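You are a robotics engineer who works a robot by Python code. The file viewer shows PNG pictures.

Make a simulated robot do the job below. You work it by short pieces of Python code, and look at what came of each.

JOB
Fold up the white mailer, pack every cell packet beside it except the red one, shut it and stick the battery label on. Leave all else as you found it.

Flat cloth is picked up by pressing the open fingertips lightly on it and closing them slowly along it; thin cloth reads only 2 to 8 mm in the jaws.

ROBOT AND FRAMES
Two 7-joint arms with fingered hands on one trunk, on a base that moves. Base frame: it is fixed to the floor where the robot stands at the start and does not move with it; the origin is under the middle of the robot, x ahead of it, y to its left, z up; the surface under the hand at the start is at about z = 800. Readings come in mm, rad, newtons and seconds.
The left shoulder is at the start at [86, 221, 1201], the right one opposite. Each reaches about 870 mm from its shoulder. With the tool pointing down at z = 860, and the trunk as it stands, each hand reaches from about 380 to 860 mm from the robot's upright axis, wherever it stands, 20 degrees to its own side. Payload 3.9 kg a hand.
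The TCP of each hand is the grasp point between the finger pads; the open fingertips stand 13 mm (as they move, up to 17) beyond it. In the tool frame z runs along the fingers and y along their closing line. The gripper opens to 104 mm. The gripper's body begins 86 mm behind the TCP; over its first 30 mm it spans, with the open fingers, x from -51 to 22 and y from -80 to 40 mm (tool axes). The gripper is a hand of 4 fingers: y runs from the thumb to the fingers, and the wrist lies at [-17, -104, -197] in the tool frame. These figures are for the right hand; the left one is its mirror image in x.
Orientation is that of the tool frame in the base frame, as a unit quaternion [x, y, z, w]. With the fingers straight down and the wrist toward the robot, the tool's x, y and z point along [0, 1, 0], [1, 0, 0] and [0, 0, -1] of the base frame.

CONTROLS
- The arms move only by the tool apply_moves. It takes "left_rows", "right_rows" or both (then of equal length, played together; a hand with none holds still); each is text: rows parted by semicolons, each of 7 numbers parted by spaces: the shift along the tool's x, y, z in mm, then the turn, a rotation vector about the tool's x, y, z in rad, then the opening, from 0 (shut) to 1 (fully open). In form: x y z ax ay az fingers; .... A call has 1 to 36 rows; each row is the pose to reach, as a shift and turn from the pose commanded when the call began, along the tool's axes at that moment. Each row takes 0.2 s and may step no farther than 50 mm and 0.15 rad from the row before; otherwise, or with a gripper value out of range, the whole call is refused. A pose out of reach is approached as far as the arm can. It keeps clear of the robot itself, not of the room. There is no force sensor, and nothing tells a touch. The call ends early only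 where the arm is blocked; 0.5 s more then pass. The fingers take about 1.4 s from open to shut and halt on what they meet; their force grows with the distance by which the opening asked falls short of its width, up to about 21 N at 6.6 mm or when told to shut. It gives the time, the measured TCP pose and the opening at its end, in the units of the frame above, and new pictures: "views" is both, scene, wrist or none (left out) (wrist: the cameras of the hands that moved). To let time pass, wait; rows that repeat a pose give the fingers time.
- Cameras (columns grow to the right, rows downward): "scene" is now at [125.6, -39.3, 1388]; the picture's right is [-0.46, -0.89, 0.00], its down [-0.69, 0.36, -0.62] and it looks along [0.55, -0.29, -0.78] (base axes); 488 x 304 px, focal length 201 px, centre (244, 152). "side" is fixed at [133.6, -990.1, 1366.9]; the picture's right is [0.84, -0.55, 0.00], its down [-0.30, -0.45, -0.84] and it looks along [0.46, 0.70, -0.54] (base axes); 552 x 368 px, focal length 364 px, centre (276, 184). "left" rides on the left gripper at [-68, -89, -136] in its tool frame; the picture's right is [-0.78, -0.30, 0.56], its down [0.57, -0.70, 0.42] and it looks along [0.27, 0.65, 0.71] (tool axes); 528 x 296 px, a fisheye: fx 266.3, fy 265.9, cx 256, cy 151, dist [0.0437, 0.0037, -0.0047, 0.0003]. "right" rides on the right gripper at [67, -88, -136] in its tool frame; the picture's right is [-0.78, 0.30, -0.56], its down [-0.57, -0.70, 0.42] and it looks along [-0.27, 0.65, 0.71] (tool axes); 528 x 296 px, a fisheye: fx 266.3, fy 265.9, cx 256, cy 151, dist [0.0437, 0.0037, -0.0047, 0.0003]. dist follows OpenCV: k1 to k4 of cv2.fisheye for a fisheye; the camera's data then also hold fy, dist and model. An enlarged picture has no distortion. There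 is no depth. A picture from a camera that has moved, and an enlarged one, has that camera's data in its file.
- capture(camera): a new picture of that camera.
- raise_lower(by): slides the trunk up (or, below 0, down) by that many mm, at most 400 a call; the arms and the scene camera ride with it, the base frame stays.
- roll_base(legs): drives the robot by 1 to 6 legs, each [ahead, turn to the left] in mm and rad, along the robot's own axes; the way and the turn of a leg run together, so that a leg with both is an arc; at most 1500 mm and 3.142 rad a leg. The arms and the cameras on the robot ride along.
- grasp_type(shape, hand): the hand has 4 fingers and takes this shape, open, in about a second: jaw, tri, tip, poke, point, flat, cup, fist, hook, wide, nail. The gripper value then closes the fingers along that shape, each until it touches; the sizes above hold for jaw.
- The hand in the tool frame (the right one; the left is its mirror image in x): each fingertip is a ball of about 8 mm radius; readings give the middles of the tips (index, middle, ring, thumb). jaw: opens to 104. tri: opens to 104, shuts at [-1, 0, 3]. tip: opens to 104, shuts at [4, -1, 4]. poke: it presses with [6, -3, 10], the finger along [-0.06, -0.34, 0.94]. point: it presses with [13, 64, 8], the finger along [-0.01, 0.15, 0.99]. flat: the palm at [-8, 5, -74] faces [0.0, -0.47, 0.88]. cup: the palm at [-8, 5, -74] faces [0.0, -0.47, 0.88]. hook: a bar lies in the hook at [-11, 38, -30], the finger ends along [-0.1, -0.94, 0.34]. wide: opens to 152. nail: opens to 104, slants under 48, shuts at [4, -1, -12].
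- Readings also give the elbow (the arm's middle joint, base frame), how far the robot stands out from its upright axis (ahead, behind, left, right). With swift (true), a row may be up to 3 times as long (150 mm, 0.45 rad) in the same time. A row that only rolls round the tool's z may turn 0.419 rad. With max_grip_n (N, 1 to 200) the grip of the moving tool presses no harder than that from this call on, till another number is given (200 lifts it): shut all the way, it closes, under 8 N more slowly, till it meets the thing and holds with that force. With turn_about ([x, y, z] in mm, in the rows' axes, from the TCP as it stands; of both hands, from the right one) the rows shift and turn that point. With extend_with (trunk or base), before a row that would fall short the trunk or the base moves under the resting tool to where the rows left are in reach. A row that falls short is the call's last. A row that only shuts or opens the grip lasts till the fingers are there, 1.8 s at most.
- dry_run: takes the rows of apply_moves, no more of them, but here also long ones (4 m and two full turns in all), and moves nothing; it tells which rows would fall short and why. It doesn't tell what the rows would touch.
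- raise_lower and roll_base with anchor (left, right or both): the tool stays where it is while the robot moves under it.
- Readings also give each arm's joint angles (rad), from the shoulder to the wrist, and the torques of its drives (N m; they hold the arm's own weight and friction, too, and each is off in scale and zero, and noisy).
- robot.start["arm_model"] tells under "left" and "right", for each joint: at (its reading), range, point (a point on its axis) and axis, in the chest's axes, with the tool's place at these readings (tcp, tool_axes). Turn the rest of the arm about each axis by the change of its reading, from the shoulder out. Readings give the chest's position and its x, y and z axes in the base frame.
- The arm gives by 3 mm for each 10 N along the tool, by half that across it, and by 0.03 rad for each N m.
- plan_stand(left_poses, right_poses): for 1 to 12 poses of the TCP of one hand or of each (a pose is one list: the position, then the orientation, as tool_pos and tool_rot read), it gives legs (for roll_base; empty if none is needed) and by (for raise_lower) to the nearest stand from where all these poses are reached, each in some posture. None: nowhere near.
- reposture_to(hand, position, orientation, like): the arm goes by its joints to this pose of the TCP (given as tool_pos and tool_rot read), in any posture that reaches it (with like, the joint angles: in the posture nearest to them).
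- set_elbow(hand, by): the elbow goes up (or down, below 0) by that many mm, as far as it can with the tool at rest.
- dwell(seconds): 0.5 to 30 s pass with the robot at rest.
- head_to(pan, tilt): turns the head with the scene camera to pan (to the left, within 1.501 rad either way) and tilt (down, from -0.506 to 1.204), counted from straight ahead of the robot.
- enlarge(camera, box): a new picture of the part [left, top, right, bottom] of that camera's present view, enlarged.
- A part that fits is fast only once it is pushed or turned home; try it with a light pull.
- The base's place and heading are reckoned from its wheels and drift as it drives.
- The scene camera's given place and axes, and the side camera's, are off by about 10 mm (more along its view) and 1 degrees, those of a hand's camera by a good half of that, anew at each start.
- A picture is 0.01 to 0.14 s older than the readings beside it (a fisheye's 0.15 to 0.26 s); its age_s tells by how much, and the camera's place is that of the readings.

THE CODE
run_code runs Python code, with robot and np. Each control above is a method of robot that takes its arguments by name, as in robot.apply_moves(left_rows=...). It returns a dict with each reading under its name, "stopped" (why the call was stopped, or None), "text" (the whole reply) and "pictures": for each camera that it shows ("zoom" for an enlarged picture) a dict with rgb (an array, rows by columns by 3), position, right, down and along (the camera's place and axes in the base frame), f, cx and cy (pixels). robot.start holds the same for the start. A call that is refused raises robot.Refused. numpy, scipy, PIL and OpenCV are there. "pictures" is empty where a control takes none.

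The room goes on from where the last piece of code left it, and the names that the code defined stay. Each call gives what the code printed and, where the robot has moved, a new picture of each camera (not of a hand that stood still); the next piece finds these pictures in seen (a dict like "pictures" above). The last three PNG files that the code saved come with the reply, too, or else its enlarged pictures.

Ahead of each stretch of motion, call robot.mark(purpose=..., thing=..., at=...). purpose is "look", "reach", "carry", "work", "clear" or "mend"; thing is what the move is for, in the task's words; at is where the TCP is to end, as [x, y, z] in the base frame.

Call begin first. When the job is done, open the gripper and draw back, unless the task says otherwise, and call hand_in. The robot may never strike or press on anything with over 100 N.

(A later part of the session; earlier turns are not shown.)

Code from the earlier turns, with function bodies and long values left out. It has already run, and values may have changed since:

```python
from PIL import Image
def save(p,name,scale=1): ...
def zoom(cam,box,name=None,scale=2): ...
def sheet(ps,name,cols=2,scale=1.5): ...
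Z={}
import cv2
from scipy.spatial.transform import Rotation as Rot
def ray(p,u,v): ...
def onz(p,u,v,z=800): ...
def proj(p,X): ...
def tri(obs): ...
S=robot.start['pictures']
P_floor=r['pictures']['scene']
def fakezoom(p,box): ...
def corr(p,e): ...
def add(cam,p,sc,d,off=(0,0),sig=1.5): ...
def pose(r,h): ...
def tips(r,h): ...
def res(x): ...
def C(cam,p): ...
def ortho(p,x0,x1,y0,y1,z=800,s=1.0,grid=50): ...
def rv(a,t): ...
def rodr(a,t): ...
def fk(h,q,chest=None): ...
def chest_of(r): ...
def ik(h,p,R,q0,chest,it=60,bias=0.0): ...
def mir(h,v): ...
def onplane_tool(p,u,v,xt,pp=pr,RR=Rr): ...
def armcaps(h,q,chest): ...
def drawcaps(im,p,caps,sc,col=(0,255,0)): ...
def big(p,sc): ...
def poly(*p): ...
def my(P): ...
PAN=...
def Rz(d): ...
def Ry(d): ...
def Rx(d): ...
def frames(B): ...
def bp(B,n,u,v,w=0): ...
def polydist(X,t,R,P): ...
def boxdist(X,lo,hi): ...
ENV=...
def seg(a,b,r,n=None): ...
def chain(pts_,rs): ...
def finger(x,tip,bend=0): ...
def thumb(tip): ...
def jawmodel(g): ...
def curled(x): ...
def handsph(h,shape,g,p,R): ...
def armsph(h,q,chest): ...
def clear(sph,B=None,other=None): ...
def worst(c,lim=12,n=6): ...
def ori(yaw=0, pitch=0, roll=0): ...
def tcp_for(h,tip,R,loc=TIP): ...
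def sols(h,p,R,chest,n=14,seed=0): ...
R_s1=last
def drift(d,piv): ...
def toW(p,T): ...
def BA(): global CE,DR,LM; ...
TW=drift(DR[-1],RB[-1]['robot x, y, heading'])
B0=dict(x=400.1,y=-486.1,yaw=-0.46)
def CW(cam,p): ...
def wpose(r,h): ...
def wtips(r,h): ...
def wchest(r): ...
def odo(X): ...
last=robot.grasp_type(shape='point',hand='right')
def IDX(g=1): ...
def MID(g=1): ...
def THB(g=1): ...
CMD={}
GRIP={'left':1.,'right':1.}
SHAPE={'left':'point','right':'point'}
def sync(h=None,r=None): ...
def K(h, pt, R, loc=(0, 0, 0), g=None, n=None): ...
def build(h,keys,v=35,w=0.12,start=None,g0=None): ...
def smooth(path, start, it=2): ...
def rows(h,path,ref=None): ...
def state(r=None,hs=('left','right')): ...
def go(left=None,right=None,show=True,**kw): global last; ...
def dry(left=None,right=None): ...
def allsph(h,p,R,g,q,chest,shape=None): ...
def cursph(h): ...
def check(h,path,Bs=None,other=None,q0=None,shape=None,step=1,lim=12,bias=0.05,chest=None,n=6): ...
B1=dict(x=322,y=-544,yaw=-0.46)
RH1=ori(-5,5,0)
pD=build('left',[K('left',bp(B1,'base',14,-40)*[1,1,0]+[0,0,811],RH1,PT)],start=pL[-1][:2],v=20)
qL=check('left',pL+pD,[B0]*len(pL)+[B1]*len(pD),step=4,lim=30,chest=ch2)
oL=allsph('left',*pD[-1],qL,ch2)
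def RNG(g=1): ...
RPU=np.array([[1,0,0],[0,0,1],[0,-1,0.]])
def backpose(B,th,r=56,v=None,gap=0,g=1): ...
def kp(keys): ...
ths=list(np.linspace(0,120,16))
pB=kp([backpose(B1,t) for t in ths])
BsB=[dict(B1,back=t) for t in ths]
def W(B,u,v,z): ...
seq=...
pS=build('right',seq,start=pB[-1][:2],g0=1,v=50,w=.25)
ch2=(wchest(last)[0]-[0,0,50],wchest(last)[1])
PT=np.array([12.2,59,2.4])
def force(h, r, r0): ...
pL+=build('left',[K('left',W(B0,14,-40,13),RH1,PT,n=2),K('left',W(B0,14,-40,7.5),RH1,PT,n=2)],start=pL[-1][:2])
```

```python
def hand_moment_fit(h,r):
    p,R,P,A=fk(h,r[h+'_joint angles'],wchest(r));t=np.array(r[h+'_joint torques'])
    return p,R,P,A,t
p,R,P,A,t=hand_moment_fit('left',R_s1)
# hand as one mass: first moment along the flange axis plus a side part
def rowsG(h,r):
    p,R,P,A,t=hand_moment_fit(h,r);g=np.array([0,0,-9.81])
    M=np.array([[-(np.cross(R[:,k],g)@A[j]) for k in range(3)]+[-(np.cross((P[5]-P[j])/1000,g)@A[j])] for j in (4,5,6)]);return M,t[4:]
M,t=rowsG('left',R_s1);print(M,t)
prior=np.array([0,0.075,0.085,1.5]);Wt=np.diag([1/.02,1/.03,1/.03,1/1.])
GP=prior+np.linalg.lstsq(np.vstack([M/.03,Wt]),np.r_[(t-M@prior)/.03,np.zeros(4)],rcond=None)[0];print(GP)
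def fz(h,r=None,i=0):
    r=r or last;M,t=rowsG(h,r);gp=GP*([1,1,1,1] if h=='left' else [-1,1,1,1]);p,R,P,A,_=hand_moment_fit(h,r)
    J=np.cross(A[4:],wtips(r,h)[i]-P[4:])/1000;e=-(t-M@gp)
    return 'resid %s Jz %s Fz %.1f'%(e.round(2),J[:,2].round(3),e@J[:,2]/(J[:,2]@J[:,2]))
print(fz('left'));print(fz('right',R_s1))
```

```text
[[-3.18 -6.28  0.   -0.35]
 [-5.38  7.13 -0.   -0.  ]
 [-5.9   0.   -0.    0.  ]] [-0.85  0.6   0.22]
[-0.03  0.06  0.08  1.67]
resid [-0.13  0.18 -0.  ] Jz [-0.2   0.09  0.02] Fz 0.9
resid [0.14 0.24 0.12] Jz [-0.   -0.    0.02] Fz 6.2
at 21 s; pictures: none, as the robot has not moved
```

```python
pD=build('left',[K('left',W(B0,14,-40,4.5),RH1,PT,n=2),K('left',W(B0,11,-42,4.5),RH1,PT,n=1),K('left',W(B1,17,-38,4.5),RH1,PT,n=7),K('left',W(B1,14,-40,4.5),RH1,PT,n=1)])
robot.mark(purpose="work",thing="white mailer",at=odo(pD[-1][0]))
go(left=pD);print(fz('left'))
def outline(p,B,sc,im=None,col=(255,40,40),names=None):
    im=big(p,sc) if im is None else im;F=frames(B)
    for n in (names or PAN):
        P=PAN[n][3];t,R=F[n];Q=np.vstack([P,P[:1]]);Q=np.vstack([np.linspace(a,b,6) for a,b in zip(Q[:-1],Q[1:])])
        X=np.c_[Q,np.zeros(len(Q))]@R.T+t
        if ((X-p['position'])@p['along']).min()<10: continue
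        u=(proj(p,X)*sc-.5)*16;cv2.polylines(im,[u.astype(np.int32)],False,col,1,cv2.LINE_AA,4)
    return im
def look(cam,box,name,B=None,sc=2.5):
    p=CW(cam,zoom(cam,box));im=outline(p,B,sc) if B else big(p,sc);Image.fromarray(im).save(name);p['sc']=sc;return p
V1=look('scene',[160,70,360,230],'a.png',B1,3)
```

```text
left tcp [ 279.3 -568.5  803.3] err [ 1.3 -1.6  1.6] rot err [-0.  -0.4 -0.1] w 96.1 q [ 0.48  0.11 -1.22  1.66 -0.23 -1.47  1.3 ] el [47.8, -215.6, 940.3] 
   tips [[340.7, -587.1, 809.5], [268.1, -556.8, 858.4], [265.8, -536.6, 863.2], [304.9, -588.8, 832.7]] loc [[-13.1, 63.1, -0.2], [10.7, -6.9, -56.0], [30.6, -10.5, -61.2], [-18.0, 30.0, -26.7]] tau [8.66, -7.99, 3.33, 7.66, -0.75, 0.23, 0.2]
chest z 1193.6 clock 23.3 stopped None
resid [-0.54  0.18  0.03] Jz [-0.22  0.07  0.02] Fz 2.5
at 23 s; pictures: scene, left, side, a.png
```

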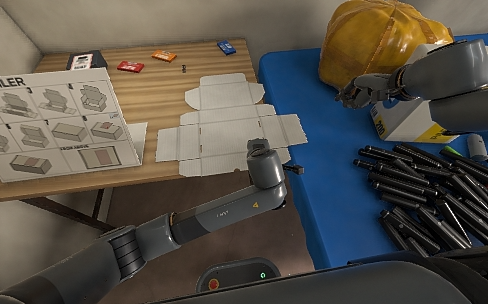

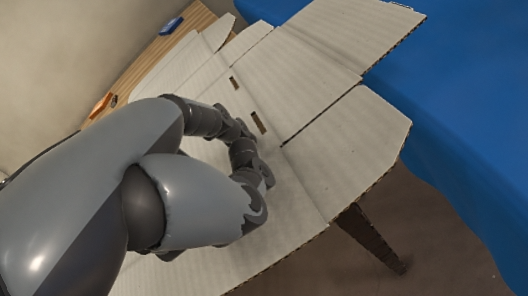

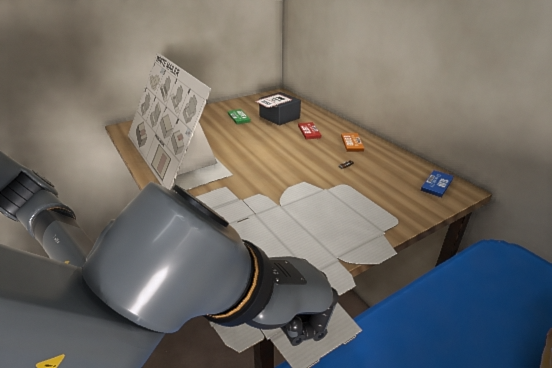

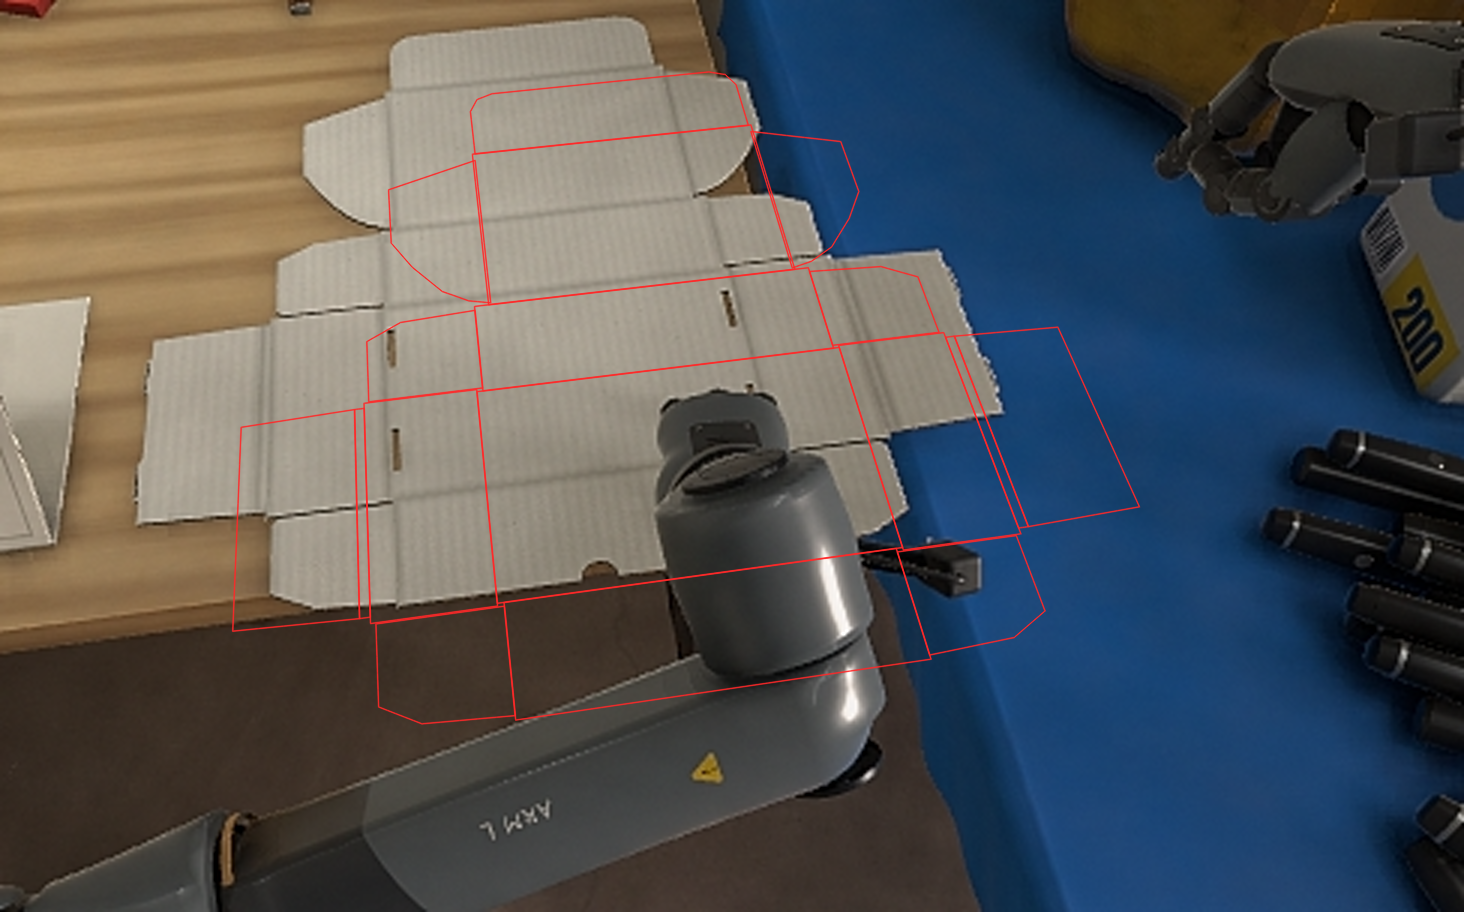

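```python
RP=Rz(-8)@Rx(-13)@RPU
pre=K('right',W(B0,-106,-235,110),RP)
oL=cursph('left');chest=wchest(last)
for mg,q in sols('right',pre['p'],RP,chest,n=30): print(round(mg,2),q.round(2),fk('right',q,chest)[2][3].round())
qT,e=ik('right',pre['p'],RP,[0.4,0.5,0.3,1.5,1.6,-1.4,1.4],chest,bias=0.03);print(qT,e,fk('right',qT,chest)[2][3].round())
q0=np.array(last['right_joint angles'])
for s in np.linspace(0,1,11):
    q=q0+(qT-q0)*s;p,R,P,A=fk('right',q,chest);print(round(s,1),p.round(),P[5].round(),worst(clear(allsph('right',p,R,1,q,chest,'jaw'),B0,oL),90,4))
pP=build('right',[K('right',W(B0,-104,-222,8),RP,g=.3),K('right',W(B0,-102,-195,2),RP,n=1),K('right',W(B0,-101,-168,2),RP,n=2),K('right',W(B0,-101,-168,2),RP,g=0,n=1),K('right',W(B1,-101,-168,2),RP,n=7)],start=(pre['p'],RP),g0=1)
check('right',pP,[B0]*(len(pP)-7)+[None]*7,oL,q0=qT,shape='jaw',lim=20)
```

```text
0.86 [ 0.29  1.59 -0.8   1.66 -0.76  0.99 -1.73] [ -59. -945. 1189.]
0.79 [ 0.91  1.7  -1.58  1.72 -0.51  0.87 -1.9 ] [ -36. -938. 1239.]
0.5 [-0.02  0.97  0.04  1.57 -1.48  1.51 -1.48] [ -89. -897. 1030.]
0.36 [-0.04  0.8   0.16  1.96  1.52 -1.65  2.02] [ -95. -870.  995.]
0.11 [ 1.6  -0.09  2.17  1.62 -1.17 -1.9   0.44] [ 185. -571. 1179.]
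[-0.04  0.78  0.17  1.96  1.51 -1.66  2.02] 0.005166801021495138 [ -94. -866.  991.]
0.0 [ 272. -795. 1003.] [ 167. -811. 1200.] 
0.1 [ 305. -789. 1003.] [ 186. -809. 1191.] 
0.2 [ 332. -786. 1002.] [ 203. -807. 1184.] 
0.3 [ 351. -786.  999.] [ 218. -809. 1177.] 
0.4 [ 363. -786.  992.] [ 231. -813. 1171.] 
0.5 [ 366. -786.  981.] [ 242. -821. 1164.] 
0.6 [ 362. -783.  966.] [ 250. -832. 1153.] 
0.7 [ 352. -775.  949.] [ 256. -846. 1138.] 
0.8 [ 336. -761.  933.] [ 258. -860. 1117.] ring/inR:77 mid/inR:80 index/inR:86
0.9 [ 316. -742.  919.] [ 257. -874. 1090.] mid/inR:54 index/inR:56 ring/inR:62
1.0 [ 292. -720.  910.] [ 252. -884. 1056.] index/inR:46 mid/inR:59 index/brR:65 mid/earFR:65
0 [ 293. -718.  890.] [-0.1  0.8  0.1  1.9  1.5 -1.6  2. ]  
1 [ 293. -715.  869.] [-0.1  0.9  0.   1.9  1.5 -1.5  2. ]  
2 [ 293. -712.  849.] [-0.1  0.9 -0.   1.9  1.5 -1.4  1.9]  index/inR:16
3 [ 294. -710.  828.] [-0.1  0.9 -0.1  1.8  1.5 -1.4  1.9]  index/inR:15
4 [ 294. -707.  808.] [-0.   0.9 -0.1  1.8  1.5 -1.3  1.9]  ring/blue:14 mid/blue:17 index/blue:17 index/inR:20
5 [ 297. -680.  802.] [-0.   0.9 -0.2  1.8  1.5 -1.3  1.9]  ring/blue:8 mid/blue:11 index/blue:11 thumb/earFR:13 mid/earFR:15 ring/earFR:16
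6 [ 297. -667.  802.] [-0.   0.9 -0.2  1.8  1.5 -1.3  2. ]  ring/blue:8 mid/blue:11 index/blue:11 ring/earFR:13 thumb/earFR:13 index/earFR:14
7 [ 298. -653.  802.] [-0.   0.9 -0.2  1.9  1.5 -1.2  2. ]  ring/blue:8 mid/table:9 ring/table:10 mid/blue:11 index/blue:11 index/table:12
8 [ 298. -653.  802.] [-0.   0.9 -0.3  1.9  1.5 -1.2  2. ]  ring/earFR:-2 thumb/earFR:-2 index/earFR:-2 mid/earFR:-2 mid/table:5 ring/table:7
9 [ 287. -662.  802.] [-0.   0.9 -0.2  1.9  1.5 -1.2  2. ]  mid/table:14 thumb/table:15 index/table:16 ring/table:17 ring/blue:18
10 [ 275. -670.  802.] [-0.1  0.9 -0.2  1.9  1.5 -1.2  2. ]  ring/blue:18
11 [ 264. -678.  802.] [-0.1  1.  -0.2  1.9  1.5 -1.2  1.9]  ring/blue:18
12 [ 253. -686.  802.] [-0.2  1.  -0.2  2.   1.6 -1.2  1.9]  ring/blue:18
13 [ 242. -695.  802.] [-0.2  1.  -0.1  2.   1.6 -1.2  1.9]  ring/blue:18
14 [ 231. -703.  802.] [-0.3  1.  -0.1  2.   1.6 -1.2  1.9]  ring/blue:18
15 [ 220. -711.  802.] [-0.3  1.1 -0.1  2.   1.6 -1.2  1.8]  ring/blue:18
at 23 s; pictures: none, as the robot has not moved
```

```python
print('wipes corner',tri([(C('scene',P_floor),472/2.5,171/2.5),(CW('scene',Z['pt_r2']),571/2.5,517/2.5),(C('scene',S['scene']),1000/2.5,278/2.5)]))
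robot.mark(purpose="clear",thing="white mailer",at=odo(CMD['left'][0]+[0,0,18]))
go(left=build('left',[K('left',W(B1,14,-40,23),RH1,PT,n=2)]))
def repost(h,k,like):
    global last
    q=Rot.from_matrix(TW[0].T@k['R']).as_quat()
    last=robot.reposture_to(hand=h,position=odo(k['p']),orientation=[float(a) for a in q],like=[float(a) for a in like]);CMD[h]=(k['p'],k['R']);state(hs=(h,))
def shape(h,s):
    global last
    last=robot.grasp_type(shape=s,hand=h);SHAPE[h]=s;GRIP[h]=1.
robot.mark(purpose="reach",thing="white mailer's front right ear",at=odo(W(B0,-101,-168,2)))
shape('right','jaw')
repost('right',pre,qT)
print([l for l in last['text'].split('\n') if ':' not in l or l.split(':')[0] not in last])
V1=look('scene',[160,70,360,230],'a.png',B0,3)
```

```text
wipes corner (array([  461.4 , -1079.64,   762.22]), [11.2, 7.5, 12.4])
left tcp [ 277.6 -568.2  820.3] err [-0.4 -1.4  0.1] rot err [ 0.1 -0.2 -0.2] w 96.1 q [ 0.5   0.11 -1.21  1.69 -0.2  -1.51  1.28] el [50.3, -215.6, 942.6] 
   tips [[337.2, -587.1, 826.6], [266.7, -556.5, 875.5], [264.4, -536.4, 880.4], [303.3, -588.7, 849.6]] loc [[-13.4, 61.4, -0.8], [10.7, -6.9, -56.0], [30.6, -10.5, -61.2], [-18.0, 30.0, -26.7]] tau [10.58, -8.08, 4.47, 8.17, -1.22, 0.26, 0.17]
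chest z 1194.3 clock 24.0 stopped None
right tcp [ 292.2 -720.5  908.5] err [-0.  -0.3 -1.5] rot err [-0.3  0.2 -0.2] w 103.1 q [-0.04  0.79  0.17  1.97  1.51 -1.66  2.02] el [-91.8, -859.9, 993.2] 
   tips [[302.7, -732.8, 851.4], [279.2, -728.4, 849.8], [255.4, -729.4, 850.7], [294.0, -705.2, 966.9]] loc [[12.3, 58.0, 2.7], [-11.6, 59.4, 4.1], [-35.0, 59.5, -0.3], [-0.5, -60.4, 1.6]] tau [7.32, 9.22, 6.49, 6.03, -0.08, 0.29, -0.04]
chest z 1194.2 clock 28.6 stopped None
[]
at 29 s; pictures: scene, right, left, side, a.png
```

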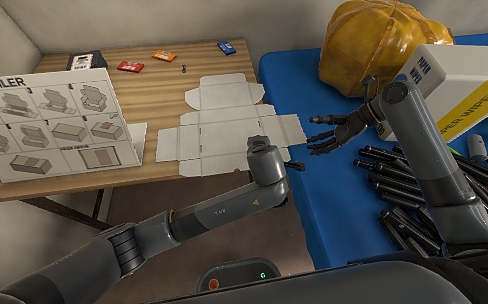

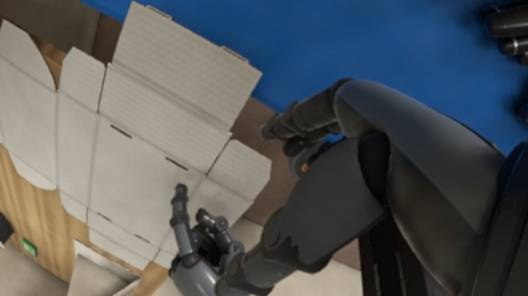

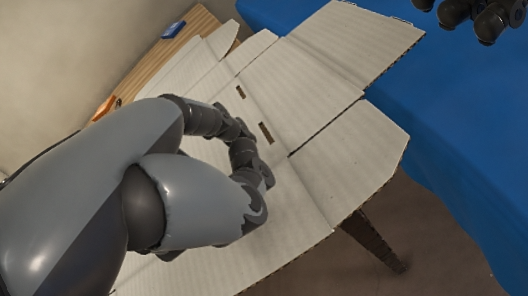

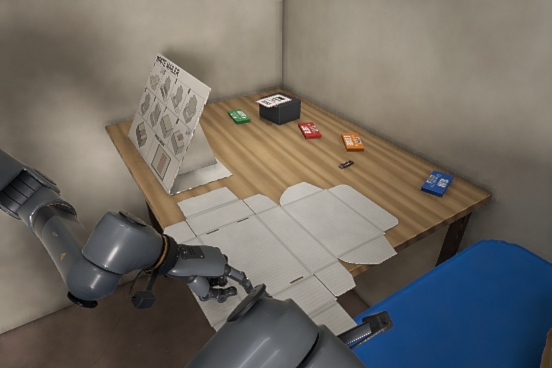

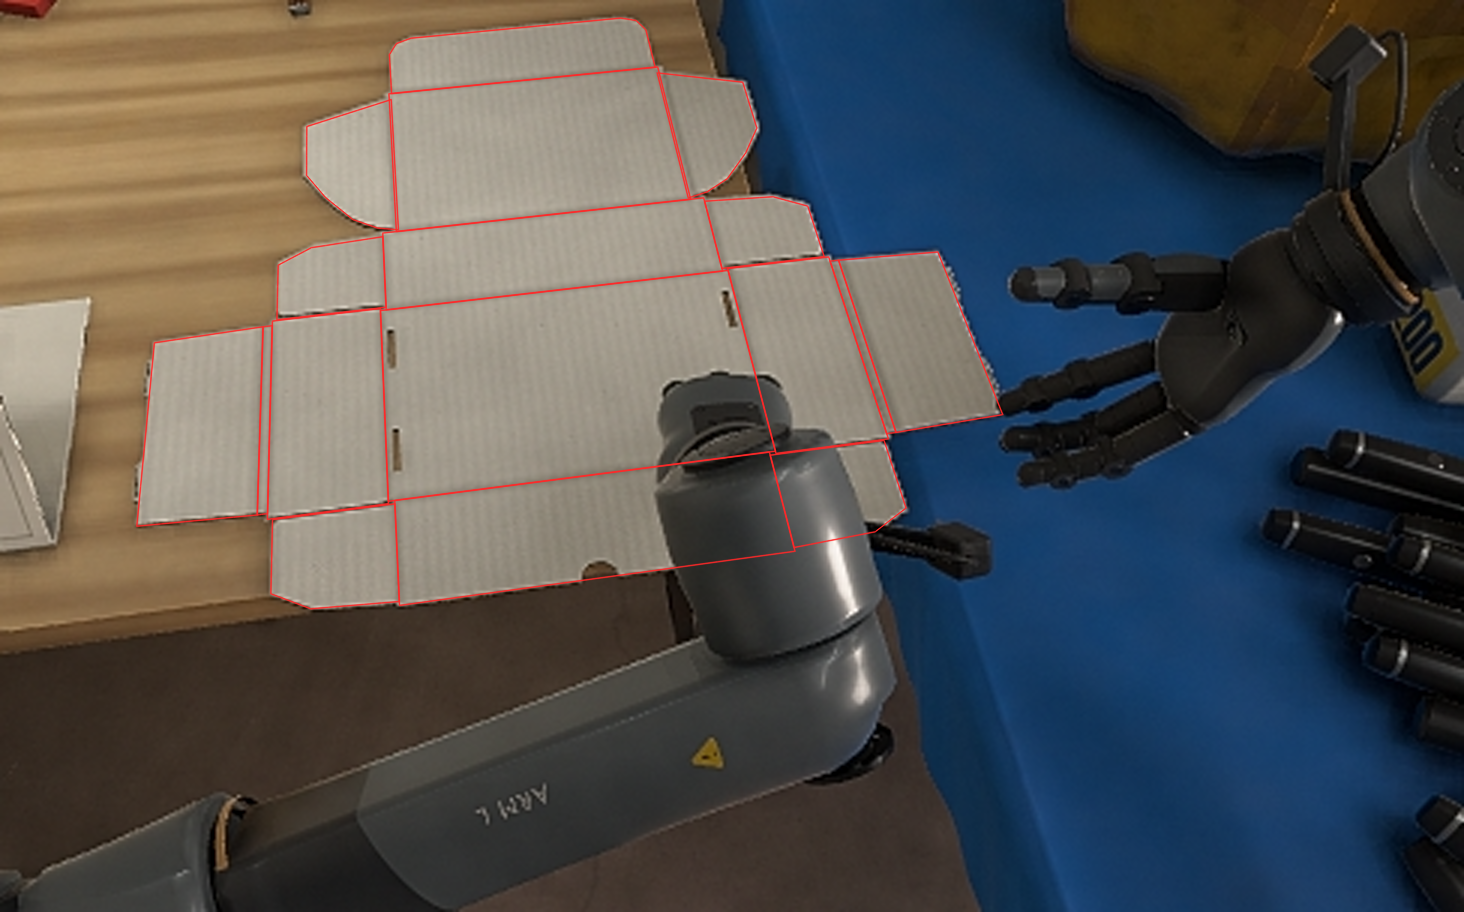

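```python
print('pen ends',tri([(V1,1266/3,524/3),(C('scene',S['scene']),1044/2.5,381/2.5)]),tri([(V1,1295/3,465/3),(C('scene',S['scene']),1035/2.5,357/2.5)]))
print('wipes near corner',tri([(V1,1428/3,402/3),(C('scene',S['scene']),1058/2.5,321/2.5)]))
ps=C('side',S['side'])
for z in (720,735,750,765):
    print(z,onz(ps,380,300,z),onz(ps,300,353,z),onz(CW('scene',Z['s1']),1240/3.5,800/3.5,z),onz(CW('scene',Z['s1']),1110/3.5,470/3.5,z),onz(CW('right',Z['r1']),830/2.5,1075/2.5,z))
```

```text
pen ends (array([ 245.9 , -906.64,  763.23]), [1.0, 1.0]) (array([ 286.91, -949.02,  758.32]), [0.8, 0.8])
wipes near corner (array([  320.89, -1062.17,   759.65]), [2.0, 2.0])
720 [ 602.35 -685.15  720.  ] [ 384.73 -688.06  720.  ] [ 372.78 -719.98  720.  ] [ 655.96 -710.09  720.  ] [ 300.94 -708.52  720.  ]
735 [ 591.37 -692.29  735.  ] [ 378.8  -695.13  735.  ] [ 363.33 -714.11  735.  ] [ 640.17 -704.44  735.  ] [ 296.68 -709.2   735.  ]
750 [ 580.39 -699.43  750.  ] [ 372.87 -702.2   750.  ] [ 353.88 -708.24  750.  ] [ 624.37 -698.79  750.  ] [ 292.43 -709.87  750.  ]
765 [ 569.41 -706.57  765.  ] [ 366.94 -709.28  765.  ] [ 344.44 -702.37  765.  ] [ 608.58 -693.14  765.  ] [ 288.17 -710.55  765.  ]
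at 29 s; pictures: none, as the robot has not moved
```

```python
ENV['blue']=([-600,-2300,620],[950,-699,761]);ENV['pens']=([-250,-1400,740],[300,-895,810]);ENV['table']=([267,-634,772],[1060,400,800])
RP2=Rz(-8)@Rx(-18)@RPU
pP=build('right',[K('right',W(B0,-104,-215,14),RP2,g=.3,n=5),K('right',W(B0,-102,-195,5),RP2,n=1),K('right',W(B0,-101,-168,4),RP2,n=3),K('right',W(B0,-101,-168,4),RP2,g=0,n=1)])
check('right',pP,B0,cursph('left'),lim=20)
dry(right=pP)
go(right=pP)
V1=look('scene',[230,100,370,210],'a.png',None,2.5)
V2=look('left',[260,20,528,260],'b.png',None,2)
```

```text
0 [ 293. -716.  891.] [-0.1  0.8  0.1  2.   1.5 -1.6  2. ]  
1 [ 293. -712.  872.] [-0.1  0.9  0.   1.9  1.5 -1.5  2. ]  
2 [ 294. -708.  852.] [-0.1  0.9 -0.   1.9  1.5 -1.4  2. ]  index/inR:18
3 [ 294. -704.  833.] [-0.   0.9 -0.1  1.9  1.5 -1.4  2. ]  index/inR:15
4 [ 294. -700.  814.] [-0.   0.9 -0.2  1.9  1.5 -1.3  2. ]  ring/blue:13 mid/blue:16 index/blue:16 index/inR:17
5 [ 297. -680.  805.] [-0.   0.9 -0.2  1.9  1.4 -1.3  2. ]  ring/blue:4 mid/blue:7 index/blue:7 mid/earFR:13 ring/earFR:14 index/earFR:14
6 [ 297. -671.  805.] [-0.   0.9 -0.2  1.9  1.4 -1.3  2. ]  ring/blue:4 mid/blue:7 index/blue:7 mid/earFR:11 ring/earFR:11 index/earFR:11
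7 [ 297. -662.  804.] [ 0.   0.9 -0.3  1.9  1.4 -1.3  2.1]  ring/blue:3 mid/blue:6 index/blue:6 ring/earFR:10 index/earFR:11 mid/earFR:11
8 [ 298. -653.  804.] [ 0.   0.9 -0.3  1.9  1.4 -1.2  2.1]  ring/blue:3 index/blue:6 mid/blue:6 ring/earFR:10 index/earFR:11 mid/earFR:11
9 [ 298. -653.  804.] [ 0.   0.9 -0.3  1.9  1.4 -1.2  2.1]  ring/earFR:-5 index/earFR:-3 mid/earFR:-3 thumb/earFR:-0 mid/table:8 index/outR:8
dry: every row is in reach
right fingertips at the last pose, as now bent (base frame): [[311.0, -667.0, 748.0], [289.0, -663.0, 747.0], [264.0, -664.0, 747.0], [305.0, -631.0, 861.0]]
right tcp [ 297.5 -653.5  804.6] err [-0.3 -0.2  0.6] rot err [-0.  -0.3 -0.1] w 0.0 q [-0.03  0.67 -0.12  1.91  1.22 -1.46  2.02] el [-90.2, -829.1, 963.0] 
   tips [[304.7, -652.2, 799.0], [287.4, -651.2, 798.0], [267.6, -650.1, 797.5], [298.5, -647.3, 812.0]] loc [[6.9, 4.7, 3.9], [-10.3, 6.0, 2.8], [-30.1, 6.9, 1.3], [0.2, -9.0, 3.6]] tau [6.94, 6.45, 5.6, 6.96, -0.21, 0.14, -0.04]
chest z 1194.2 clock 32.4 stopped None
at 32 s; pictures: scene, right, side, a.png, b.png
```

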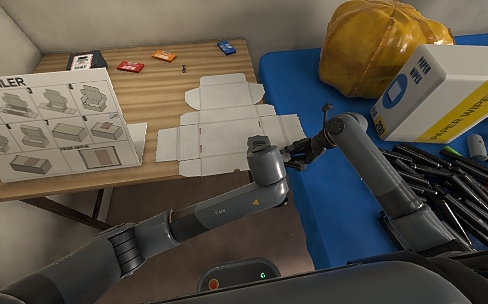

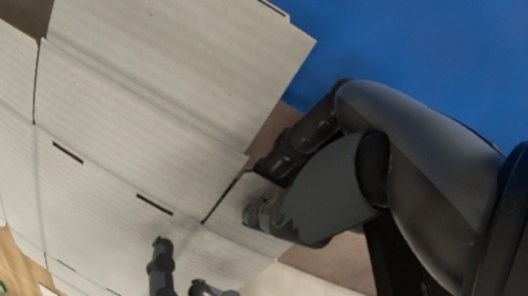

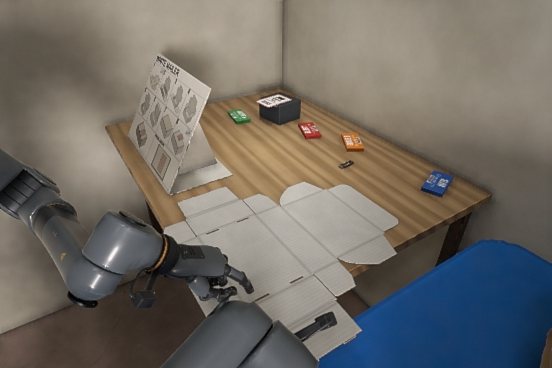

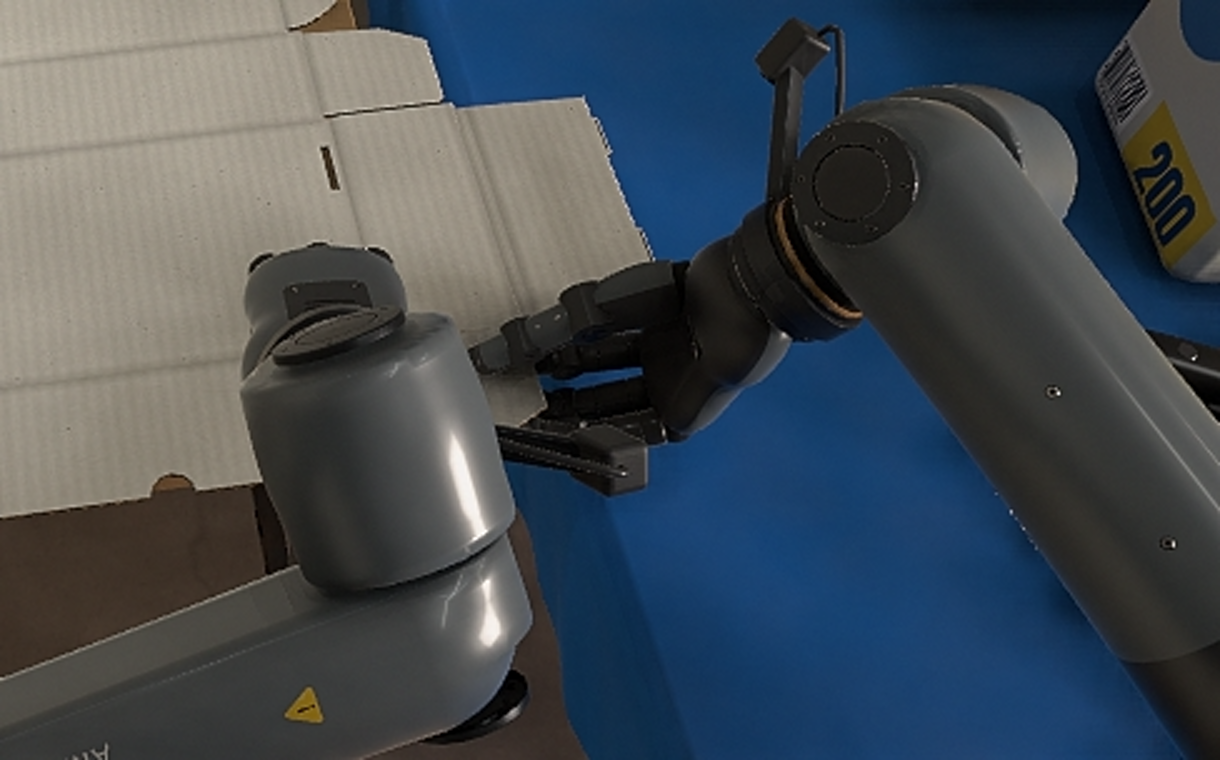

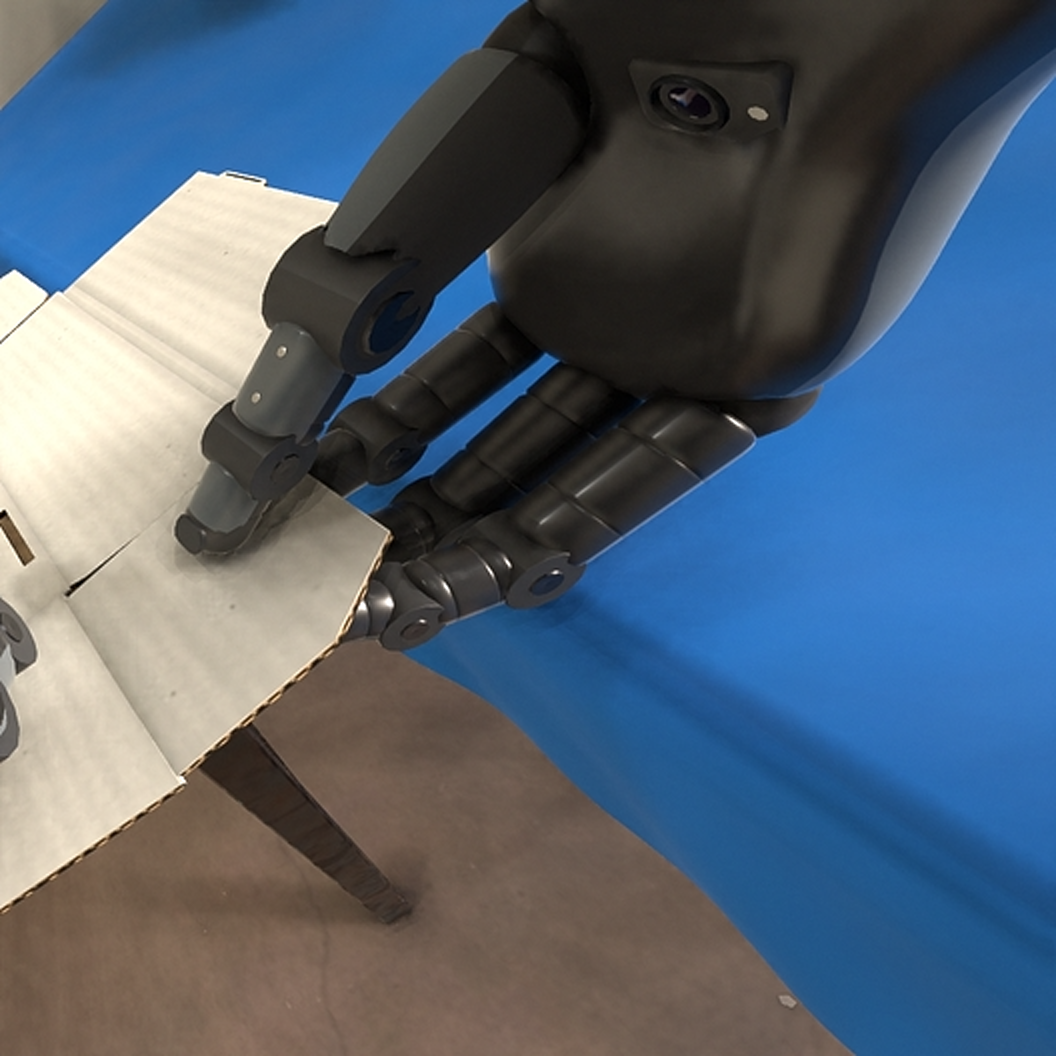

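```python
a=W(B0,-101,-168,4);b=W(B1,-101,-168,4)
ss=(1-np.cos(np.linspace(0,np.pi,11)[1:]))/2
pP=[(a+(b-a)*s,RP2,0) for s in ss]
robot.mark(purpose="carry",thing="white mailer",at=odo(b))
go(right=pP)
V1=look('scene',[160,70,360,230],'a.png',B1,3)
```

```text
right tcp [ 221.5 -711.3  803.6] err [ 1.8 -0.2 -0.4] rot err [ 0.1 -0.3 -0.2] w 0.0 q [-0.31  0.73  0.07  2.05  1.32 -1.47  1.89] el [-169.3, -843.8, 986.6] 
   tips [[229.2, -709.5, 796.7], [211.4, -709.1, 797.0], [191.2, -709.2, 797.8], [222.5, -705.3, 811.1]] loc [[7.4, 5.7, 4.9], [-10.3, 6.0, 2.8], [-30.3, 6.0, -0.4], [0.2, -9.0, 3.6]] tau [3.09, 8.29, 5.56, 6.12, -0.35, -0.08, -0.03]
chest z 1194.2 clock 34.7 stopped None
at 35 s; pictures: scene, right, side, a.png
```

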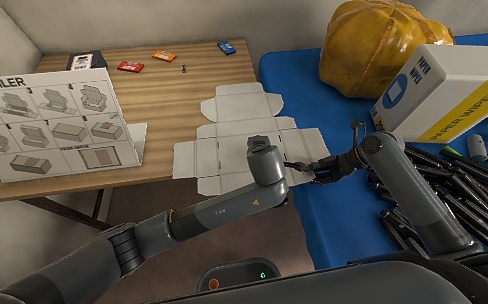

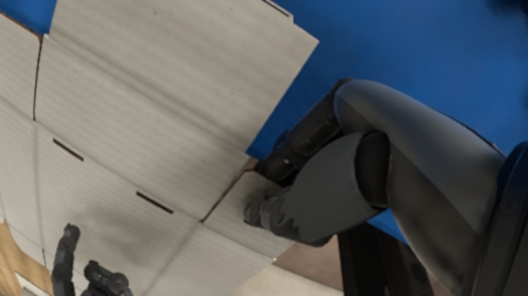

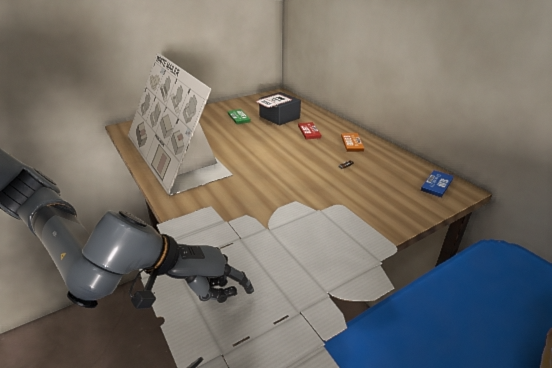

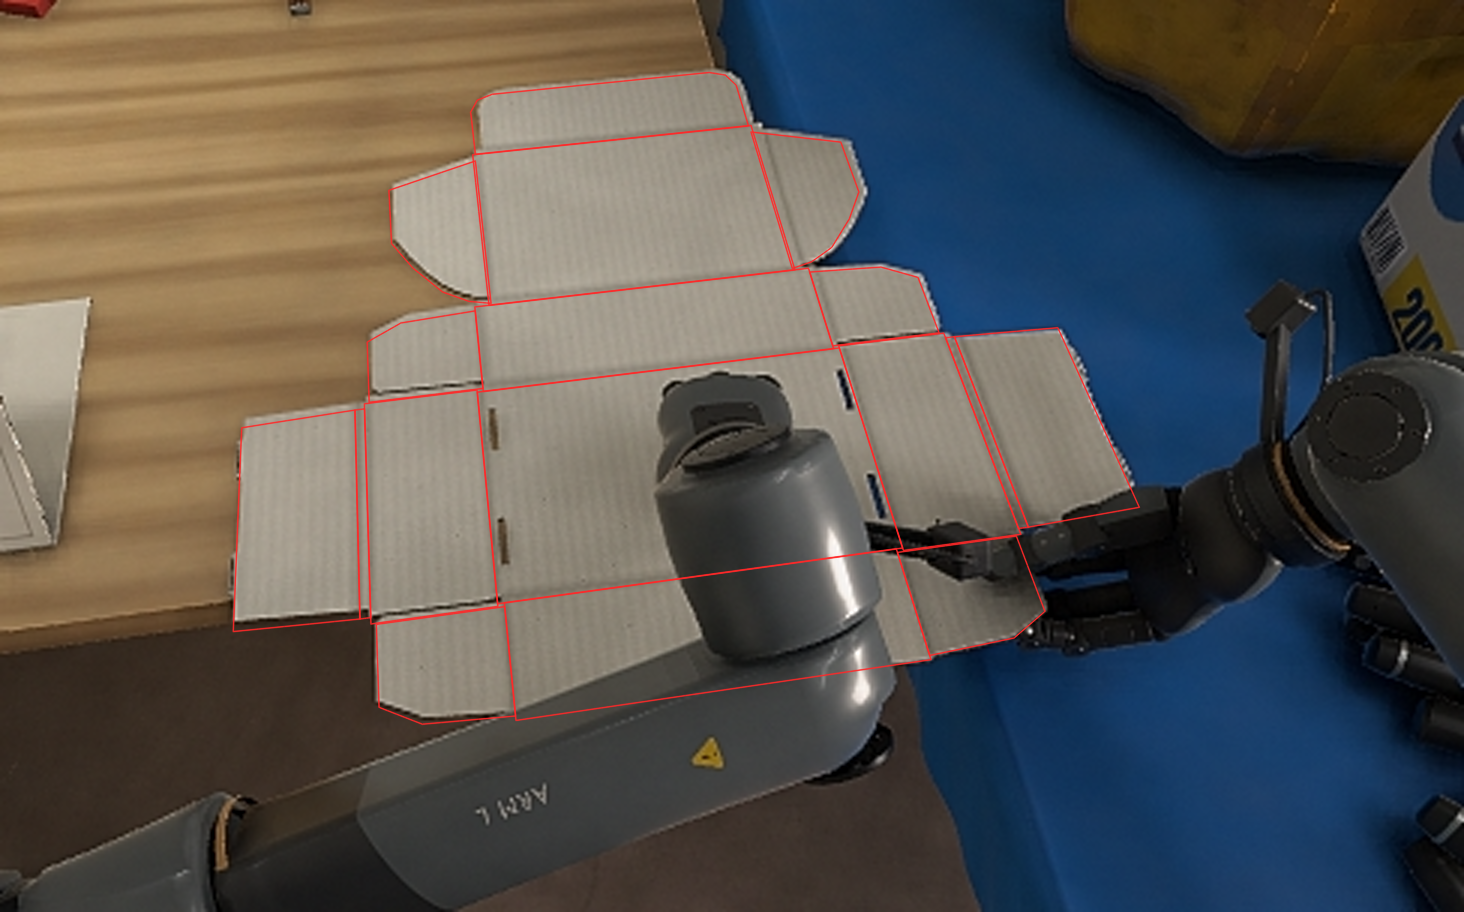

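```python
B1=dict(x=325,y=-545.3,yaw=-1.0)
def ringk(B,u,v,z,inc,gam,hr=-4,g=1,n=None):
    return K('right',W(B,u,v,z),Rz(B['yaw'])@Ry(-hr)@Rz(gam)@Rx(inc)@RPU,RNG(g),g=g,n=n)
p_rel=build('right',[K('right',W(B1,-101,-170,5),RP2,g=.25,n=2),K('right',W(B1,-103,-205,16),RP2,n=2)])
p_over=smooth(build('right',[K('right',W(B1,-100,-212,55),RP2,g=.5,n=2),ringk(B1,-40,-215,45,-15,-12,g=.85),ringk(B1,110,-208,40,-10,-18),ringk(B1,133,-203,15,-6,-18,n=2)],start=p_rel[-1][:2],g0=.25,v=38),p_rel[-1])
p_in=build('right',[ringk(B1,133,-198,-13,-2,-18,n=2),ringk(B1,133,-182,-17,6,-18,n=1),ringk(B1,132,-160,-15,15,-18,n=2),ringk(B1,131,-140,-12,20,-18,n=1),ringk(B1,131,-119,-10,23,-18,n=2)],start=p_over[-1][:2],g0=1)
oL=cursph('left')
q=check('right',p_rel+p_over+p_in,B1,oL,lim=15,n=7)
ths=list(np.linspace(0,112,15))
pB=kp([backpose(B1,t) for t in ths]);BsB=[dict(B1,back=t) for t in ths]
q=check('right',pB,BsB,oL,q0=q,lim=10,n=7)
```

```text
0 [ 220. -712.  804.] [-0.3  0.8  0.1  2.   1.3 -1.4  1.9]  ring/earFR:1 index/earFR:2 mid/earFR:2 thumb/earFR:6 ring/blue:9 index/outR:11 mid/blue:12
1 [ 221. -714.  805.] [-0.3  0.8  0.   2.   1.4 -1.4  1.9]  ring/blue:5 ring/earFR:7 index/earFR:8 mid/earFR:8 mid/blue:8 index/blue:9 thumb/earFR:13
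2 [ 220. -731.  810.] [-0.3  0.9  0.1  2.   1.4 -1.4  1.9]  mid/earFR:3 index/earFR:3 ring/earFR:4 ring/blue:11 index/outR:11 mid/blue:14 index/blue:14
3 [ 218. -748.  816.] [-0.3  0.9  0.1  2.   1.5 -1.4  1.8]  mid/earFR:11 index/earFR:13 ring/earFR:13 index/inR:14
4 [ 222. -752.  835.] [-0.3  1.   0.1  2.   1.5 -1.4  1.9]  index/inR:10
5 [ 233. -754.  852.] [-0.3  1.   0.1  2.   1.6 -1.4  1.9]  index/inR:7
6 [ 257. -755.  867.] [-0.2  1.1  0.1  2.   1.6 -1.4  2. ]  index/inR:14
7 [ 288. -755.  879.] [-0.1  1.1  0.   1.9  1.7 -1.4  2. ]  
8 [ 323. -755.  888.] [ 0.   1.1 -0.1  1.8  1.7 -1.4  2. ]  
9 [ 359. -755.  893.] [ 0.2  1.1 -0.2  1.7  1.7 -1.4  2. ]  
10 [ 396. -756.  894.] [ 0.3  1.  -0.2  1.5  1.7 -1.4  2. ]  
11 [ 432. -756.  894.] [ 0.5  1.  -0.3  1.4  1.7 -1.4  2. ]  
12 [ 462. -757.  891.] [ 0.6  0.9 -0.3  1.2  1.7 -1.4  1.9]  
13 [ 481. -757.  883.] [ 0.7  0.9 -0.4  1.   1.7 -1.4  1.9]  
14 [ 494. -756.  872.] [ 0.7  0.8 -0.4  0.9  1.7 -1.4  1.8]  ring/earBR:13
15 [ 493. -756.  858.] [ 0.7  0.8 -0.4  0.8  1.7 -1.4  1.7]  ring/earBR:6
16 [ 492. -755.  844.] [ 0.8  0.7 -0.3  0.7  1.7 -1.4  1.6]  ring/earBR:10 index/blue:14
17 [ 490. -747.  840.] [ 0.8  0.7 -0.3  0.5  1.8 -1.5  1.5]  ring/earBR:9 ring/blue:10 index/blue:11 mid/blue:12
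18 [ 488. -741.  840.] [ 0.9  0.6 -0.1  0.4  1.6 -1.5  1.4]  ring/earBR:8 ring/blue:9 index/blue:11 mid/blue:12
19 [ 486. -734.  840.] [ 0.8  0.6  0.1  0.4  1.6 -1.5  1.4] ERR 5 ring/blue:7 ring/earBR:7 index/blue:10 mid/blue:12 mid/earBR:14
20 [ 484. -719.  842.] [ 0.9  0.5  0.2  0.3  1.6 -1.6  1.3] ERR 4 ring/earBR:4 ring/blue:6 index/dustR:6 mid/earBR:8 mid/dustR:9 index/blue:10 mid/blue:12
21 [ 483. -709.  842.] [ 0.8  0.5  0.2  0.4  1.6 -1.6  1.3] ERR 2 ring/earBR:3 mid/dustR:4 index/dustR:5 ring/blue:6 mid/earBR:8 index/blue:10 ring/back:10
22 [ 483. -700.  843.] [ 0.8  0.5  0.2  0.4  1.6 -1.6  1.3]  ring/earBR:2 mid/dustR:2 ring/back:3 index/dustR:4 palm/earBR:5 ring/blue:6 mid/earBR:7
0 [ 483. -701.  845.] [ 0.8  0.5  0.2  0.4  1.6 -1.6  1.3]  ring/earBR:0 mid/dustR:0 ring/back:2 index/dustR:2 palm/earBR:5 mid/earBR:5 mid/back:7
1 [ 479. -700.  856.] [ 0.8  0.5  0.3  0.4  1.6 -1.6  1.2] ERR 2 ring/earBR:0 mid/dustR:1 ring/back:2 index/dustR:3 mid/earBR:6 palm/earBR:6 mid/back:6
2 [ 473. -696.  866.] [ 0.8  0.5  0.3  0.4  1.6 -1.6  1.1]  ring/earBR:0 ring/back:1 mid/dustR:1 index/dustR:4 palm/earBR:5 mid/back:5 mid/earBR:7
3 [ 466. -689.  877.] [ 0.8  0.5  0.3  0.4  1.6 -1.7  1. ]  ring/back:0 ring/earBR:0 palm/earBR:1 mid/dustR:2 mid/lid:4 index/dustR:4 mid/back:5
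4 [ 459. -682.  886.] [ 0.8  0.5  0.3  0.4  1.6 -1.7  0.9]  palm/earBR:-2 ring/back:0 ring/earBR:2 mid/dustR:2 mid/lid:2 mid/back:5 index/dustR:6
5 [ 450. -680.  895.] [ 0.9  0.5  0.2  0.4  1.6 -1.7  0.8]  palm/earBR:-1 ring/back:0 ring/earBR:2 mid/dustR:3 mid/lid:3 mid/back:6 index/dustR:7
6 [ 440. -677.  902.] [ 0.8  0.5  0.2  0.6  1.6 -1.7  0.8]  ring/back:0 ring/earBR:2 palm/earBR:3 mid/lid:4 mid/dustR:4 mid/back:6 index/lid:8
7 [ 429. -674.  908.] [ 0.7  0.5  0.2  0.7  1.6 -1.8  0.7]  ring/back:0 ring/earBR:2 mid/lid:4 mid/dustR:4 mid/back:6 palm/earBR:8 ring/lid:9
8 [ 418. -671.  913.] [ 0.6  0.5  0.1  0.9  1.7 -1.7  0.7]  ring/back:0 ring/earBR:2 mid/lid:5 mid/dustR:6 mid/back:7 ring/lid:9
9 [ 406. -669.  917.] [ 0.6  0.6  0.1  1.   1.7 -1.7  0.7]  ring/back:0 ring/earBR:2 mid/lid:6 mid/dustR:7 mid/back:8 ring/lid:9
10 [ 394. -667.  919.] [ 0.5  0.6  0.   1.1  1.8 -1.7  0.6]  ring/back:0 ring/earBR:2 mid/lid:8 mid/back:8 mid/dustR:8 ring/lid:9
11 [ 382. -665.  919.] [ 0.5  0.6 -0.   1.2  1.8 -1.6  0.6]  ring/back:0 ring/earBR:2 mid/lid:9 ring/lid:9 mid/back:9 thumb/dustR:9 mid/dustR:10
12 [ 370. -664.  918.] [ 0.4  0.7 -0.   1.3  1.8 -1.6  0.6]  ring/back:0 ring/earBR:2 thumb/dustR:5 ring/lid:9 mid/lid:10
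13 [ 358. -664.  916.] [ 0.3  0.7 -0.   1.4  1.8 -1.5  0.5]  ring/back:0 thumb/dustR:0 ring/earBR:2 ring/lid:9
14 [ 346. -664.  912.] [ 0.3  0.7  0.   1.5  1.8 -1.5  0.5]  thumb/dustR:-4 ring/back:0 ring/earBR:2 ring/lid:9
at 35 s; pictures: none, as the robot has not moved
```

```python
def backpose(B,th,r=56,v=None,gap=0,g=1):
    hr=np.interp(th,[0,30,60,90,135],[-4,22,47,68,98]); gam=np.interp(th,[0,20,60,90],[-22,-16,10,22])
    if v is None: v=np.interp(th,[0,14,36],[-122,-122,-110])
    R=Rz(B['yaw'])@Ry(-hr)@Rz(gam)@Rx(23)@RPU
    return K('right',bp(dict(B,back=th),'back',75.3+r,v,-(9.2+gap)),R,RNG(g),g=g,n=1)
p_rel=build('right',[K('right',W(B1,-103,-169,4),RP2,g=.25,n=2),K('right',W(B1,-106,-207,14),RP2,n=2)])
p_over=smooth(build('right',[K('right',W(B1,-106,-214,62),RP2,g=.5,n=2),ringk(B1,-50,-217,48,-15,-14,g=.85),ringk(B1,112,-212,40,-10,-24),ringk(B1,135,-207,15,-6,-27,n=2)],start=p_rel[-1][:2],g0=.25,v=38),p_rel[-1])
p_in=build('right',[ringk(B1,135,-202,-13,-2,-28,n=2),ringk(B1,135,-184,-17,6,-28,n=1),ringk(B1,134,-162,-15,15,-27,n=2),ringk(B1,133,-142,-12,20,-25,n=1),ringk(B1,131.3,-122,-9.5,23,-22,n=2)],start=p_over[-1][:2],g0=1)
pR=p_rel+p_over+p_in
q=check('right',pR,B1,oL,lim=8,n=5)
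dry(right=pR+kp([backpose(B1,t) for t in (10,20,40,60,80,100,115)]))
```

```text
0 [ 219. -712.  804.] [-0.3  0.8  0.1  2.   1.3 -1.4  1.9]  ring/earFR:2 index/earFR:3 mid/earFR:3 thumb/earFR:6
1 [ 219. -712.  804.] [-0.3  0.8  0.   2.   1.4 -1.4  1.9]  ring/blue:4 mid/blue:7 index/blue:8 ring/earFR:8
2 [ 217. -731.  809.] [-0.3  0.9  0.1  2.   1.4 -1.4  1.9]  mid/earFR:4 index/earFR:5 ring/earFR:6
3 [ 215. -750.  814.] [-0.3  0.9  0.1  2.   1.5 -1.4  1.8]  
4 [ 217. -754.  837.] [-0.4  1.   0.1  2.   1.6 -1.4  1.9]  
5 [ 227. -756.  857.] [-0.3  1.   0.2  2.   1.6 -1.4  1.9]  
6 [ 249. -757.  872.] [-0.3  1.1  0.1  2.   1.7 -1.4  2. ]  
7 [ 279. -758.  884.] [-0.2  1.1  0.1  1.9  1.7 -1.4  2. ]  
8 [ 311. -758.  891.] [-0.   1.1 -0.   1.8  1.7 -1.4  2.1]  
9 [ 344. -759.  895.] [ 0.1  1.1 -0.1  1.8  1.7 -1.4  2.1]  
10 [ 376. -761.  896.] [ 0.2  1.1 -0.2  1.6  1.7 -1.4  2.1]  
11 [ 409. -762.  896.] [ 0.3  1.  -0.2  1.5  1.7 -1.4  2.1]  
12 [ 440. -763.  895.] [ 0.4  1.  -0.3  1.4  1.7 -1.3  2.1]  
13 [ 465. -765.  891.] [ 0.5  0.9 -0.3  1.3  1.7 -1.3  2.1]  
14 [ 482. -765.  883.] [ 0.6  0.9 -0.3  1.2  1.7 -1.3  2. ]  
15 [ 494. -766.  872.] [ 0.6  0.9 -0.3  1.1  1.7 -1.3  2. ]  
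16 [ 493. -766.  858.] [ 0.6  0.8 -0.3  1.1  1.7 -1.3  1.9]  
17 [ 492. -765.  844.] [ 0.6  0.8 -0.3  1.   1.7 -1.2  1.9]  
18 [ 488. -754.  840.] [ 0.5  0.7 -0.2  1.   1.8 -1.2  1.8]  
19 [ 486. -747.  840.] [ 0.5  0.7 -0.2  1.   1.8 -1.3  1.7]  ring/earBR:8
20 [ 484. -740.  841.] [ 0.5  0.7 -0.1  0.9  1.8 -1.3  1.7]  ring/earBR:7 ring/blue:7 palm/inR:7
21 [ 482. -724.  842.] [ 0.5  0.6 -0.   0.8  1.9 -1.3  1.6]  ring/earBR:4 palm/inR:5 ring/blue:6
22 [ 481. -714.  843.] [ 0.5  0.6 -0.   0.8  1.9 -1.4  1.5]  ring/earBR:3 index/dustR:4 mid/dustR:5 palm/inR:6 ring/blue:6
23 [ 481. -705.  843.] [ 0.6  0.6 -0.   0.7  1.8 -1.4  1.5]  ring/earBR:1 mid/dustR:2 index/dustR:3 ring/back:4 palm/earBR:6
dry: every row is in reach
right fingertips at the last pose, as now bent (base frame): [[339.0, -653.0, 906.0], [339.0, -662.0, 890.0], [339.0, -671.0, 873.0], [327.0, -662.0, 903.0]]
at 35 s; pictures: scene, side
```

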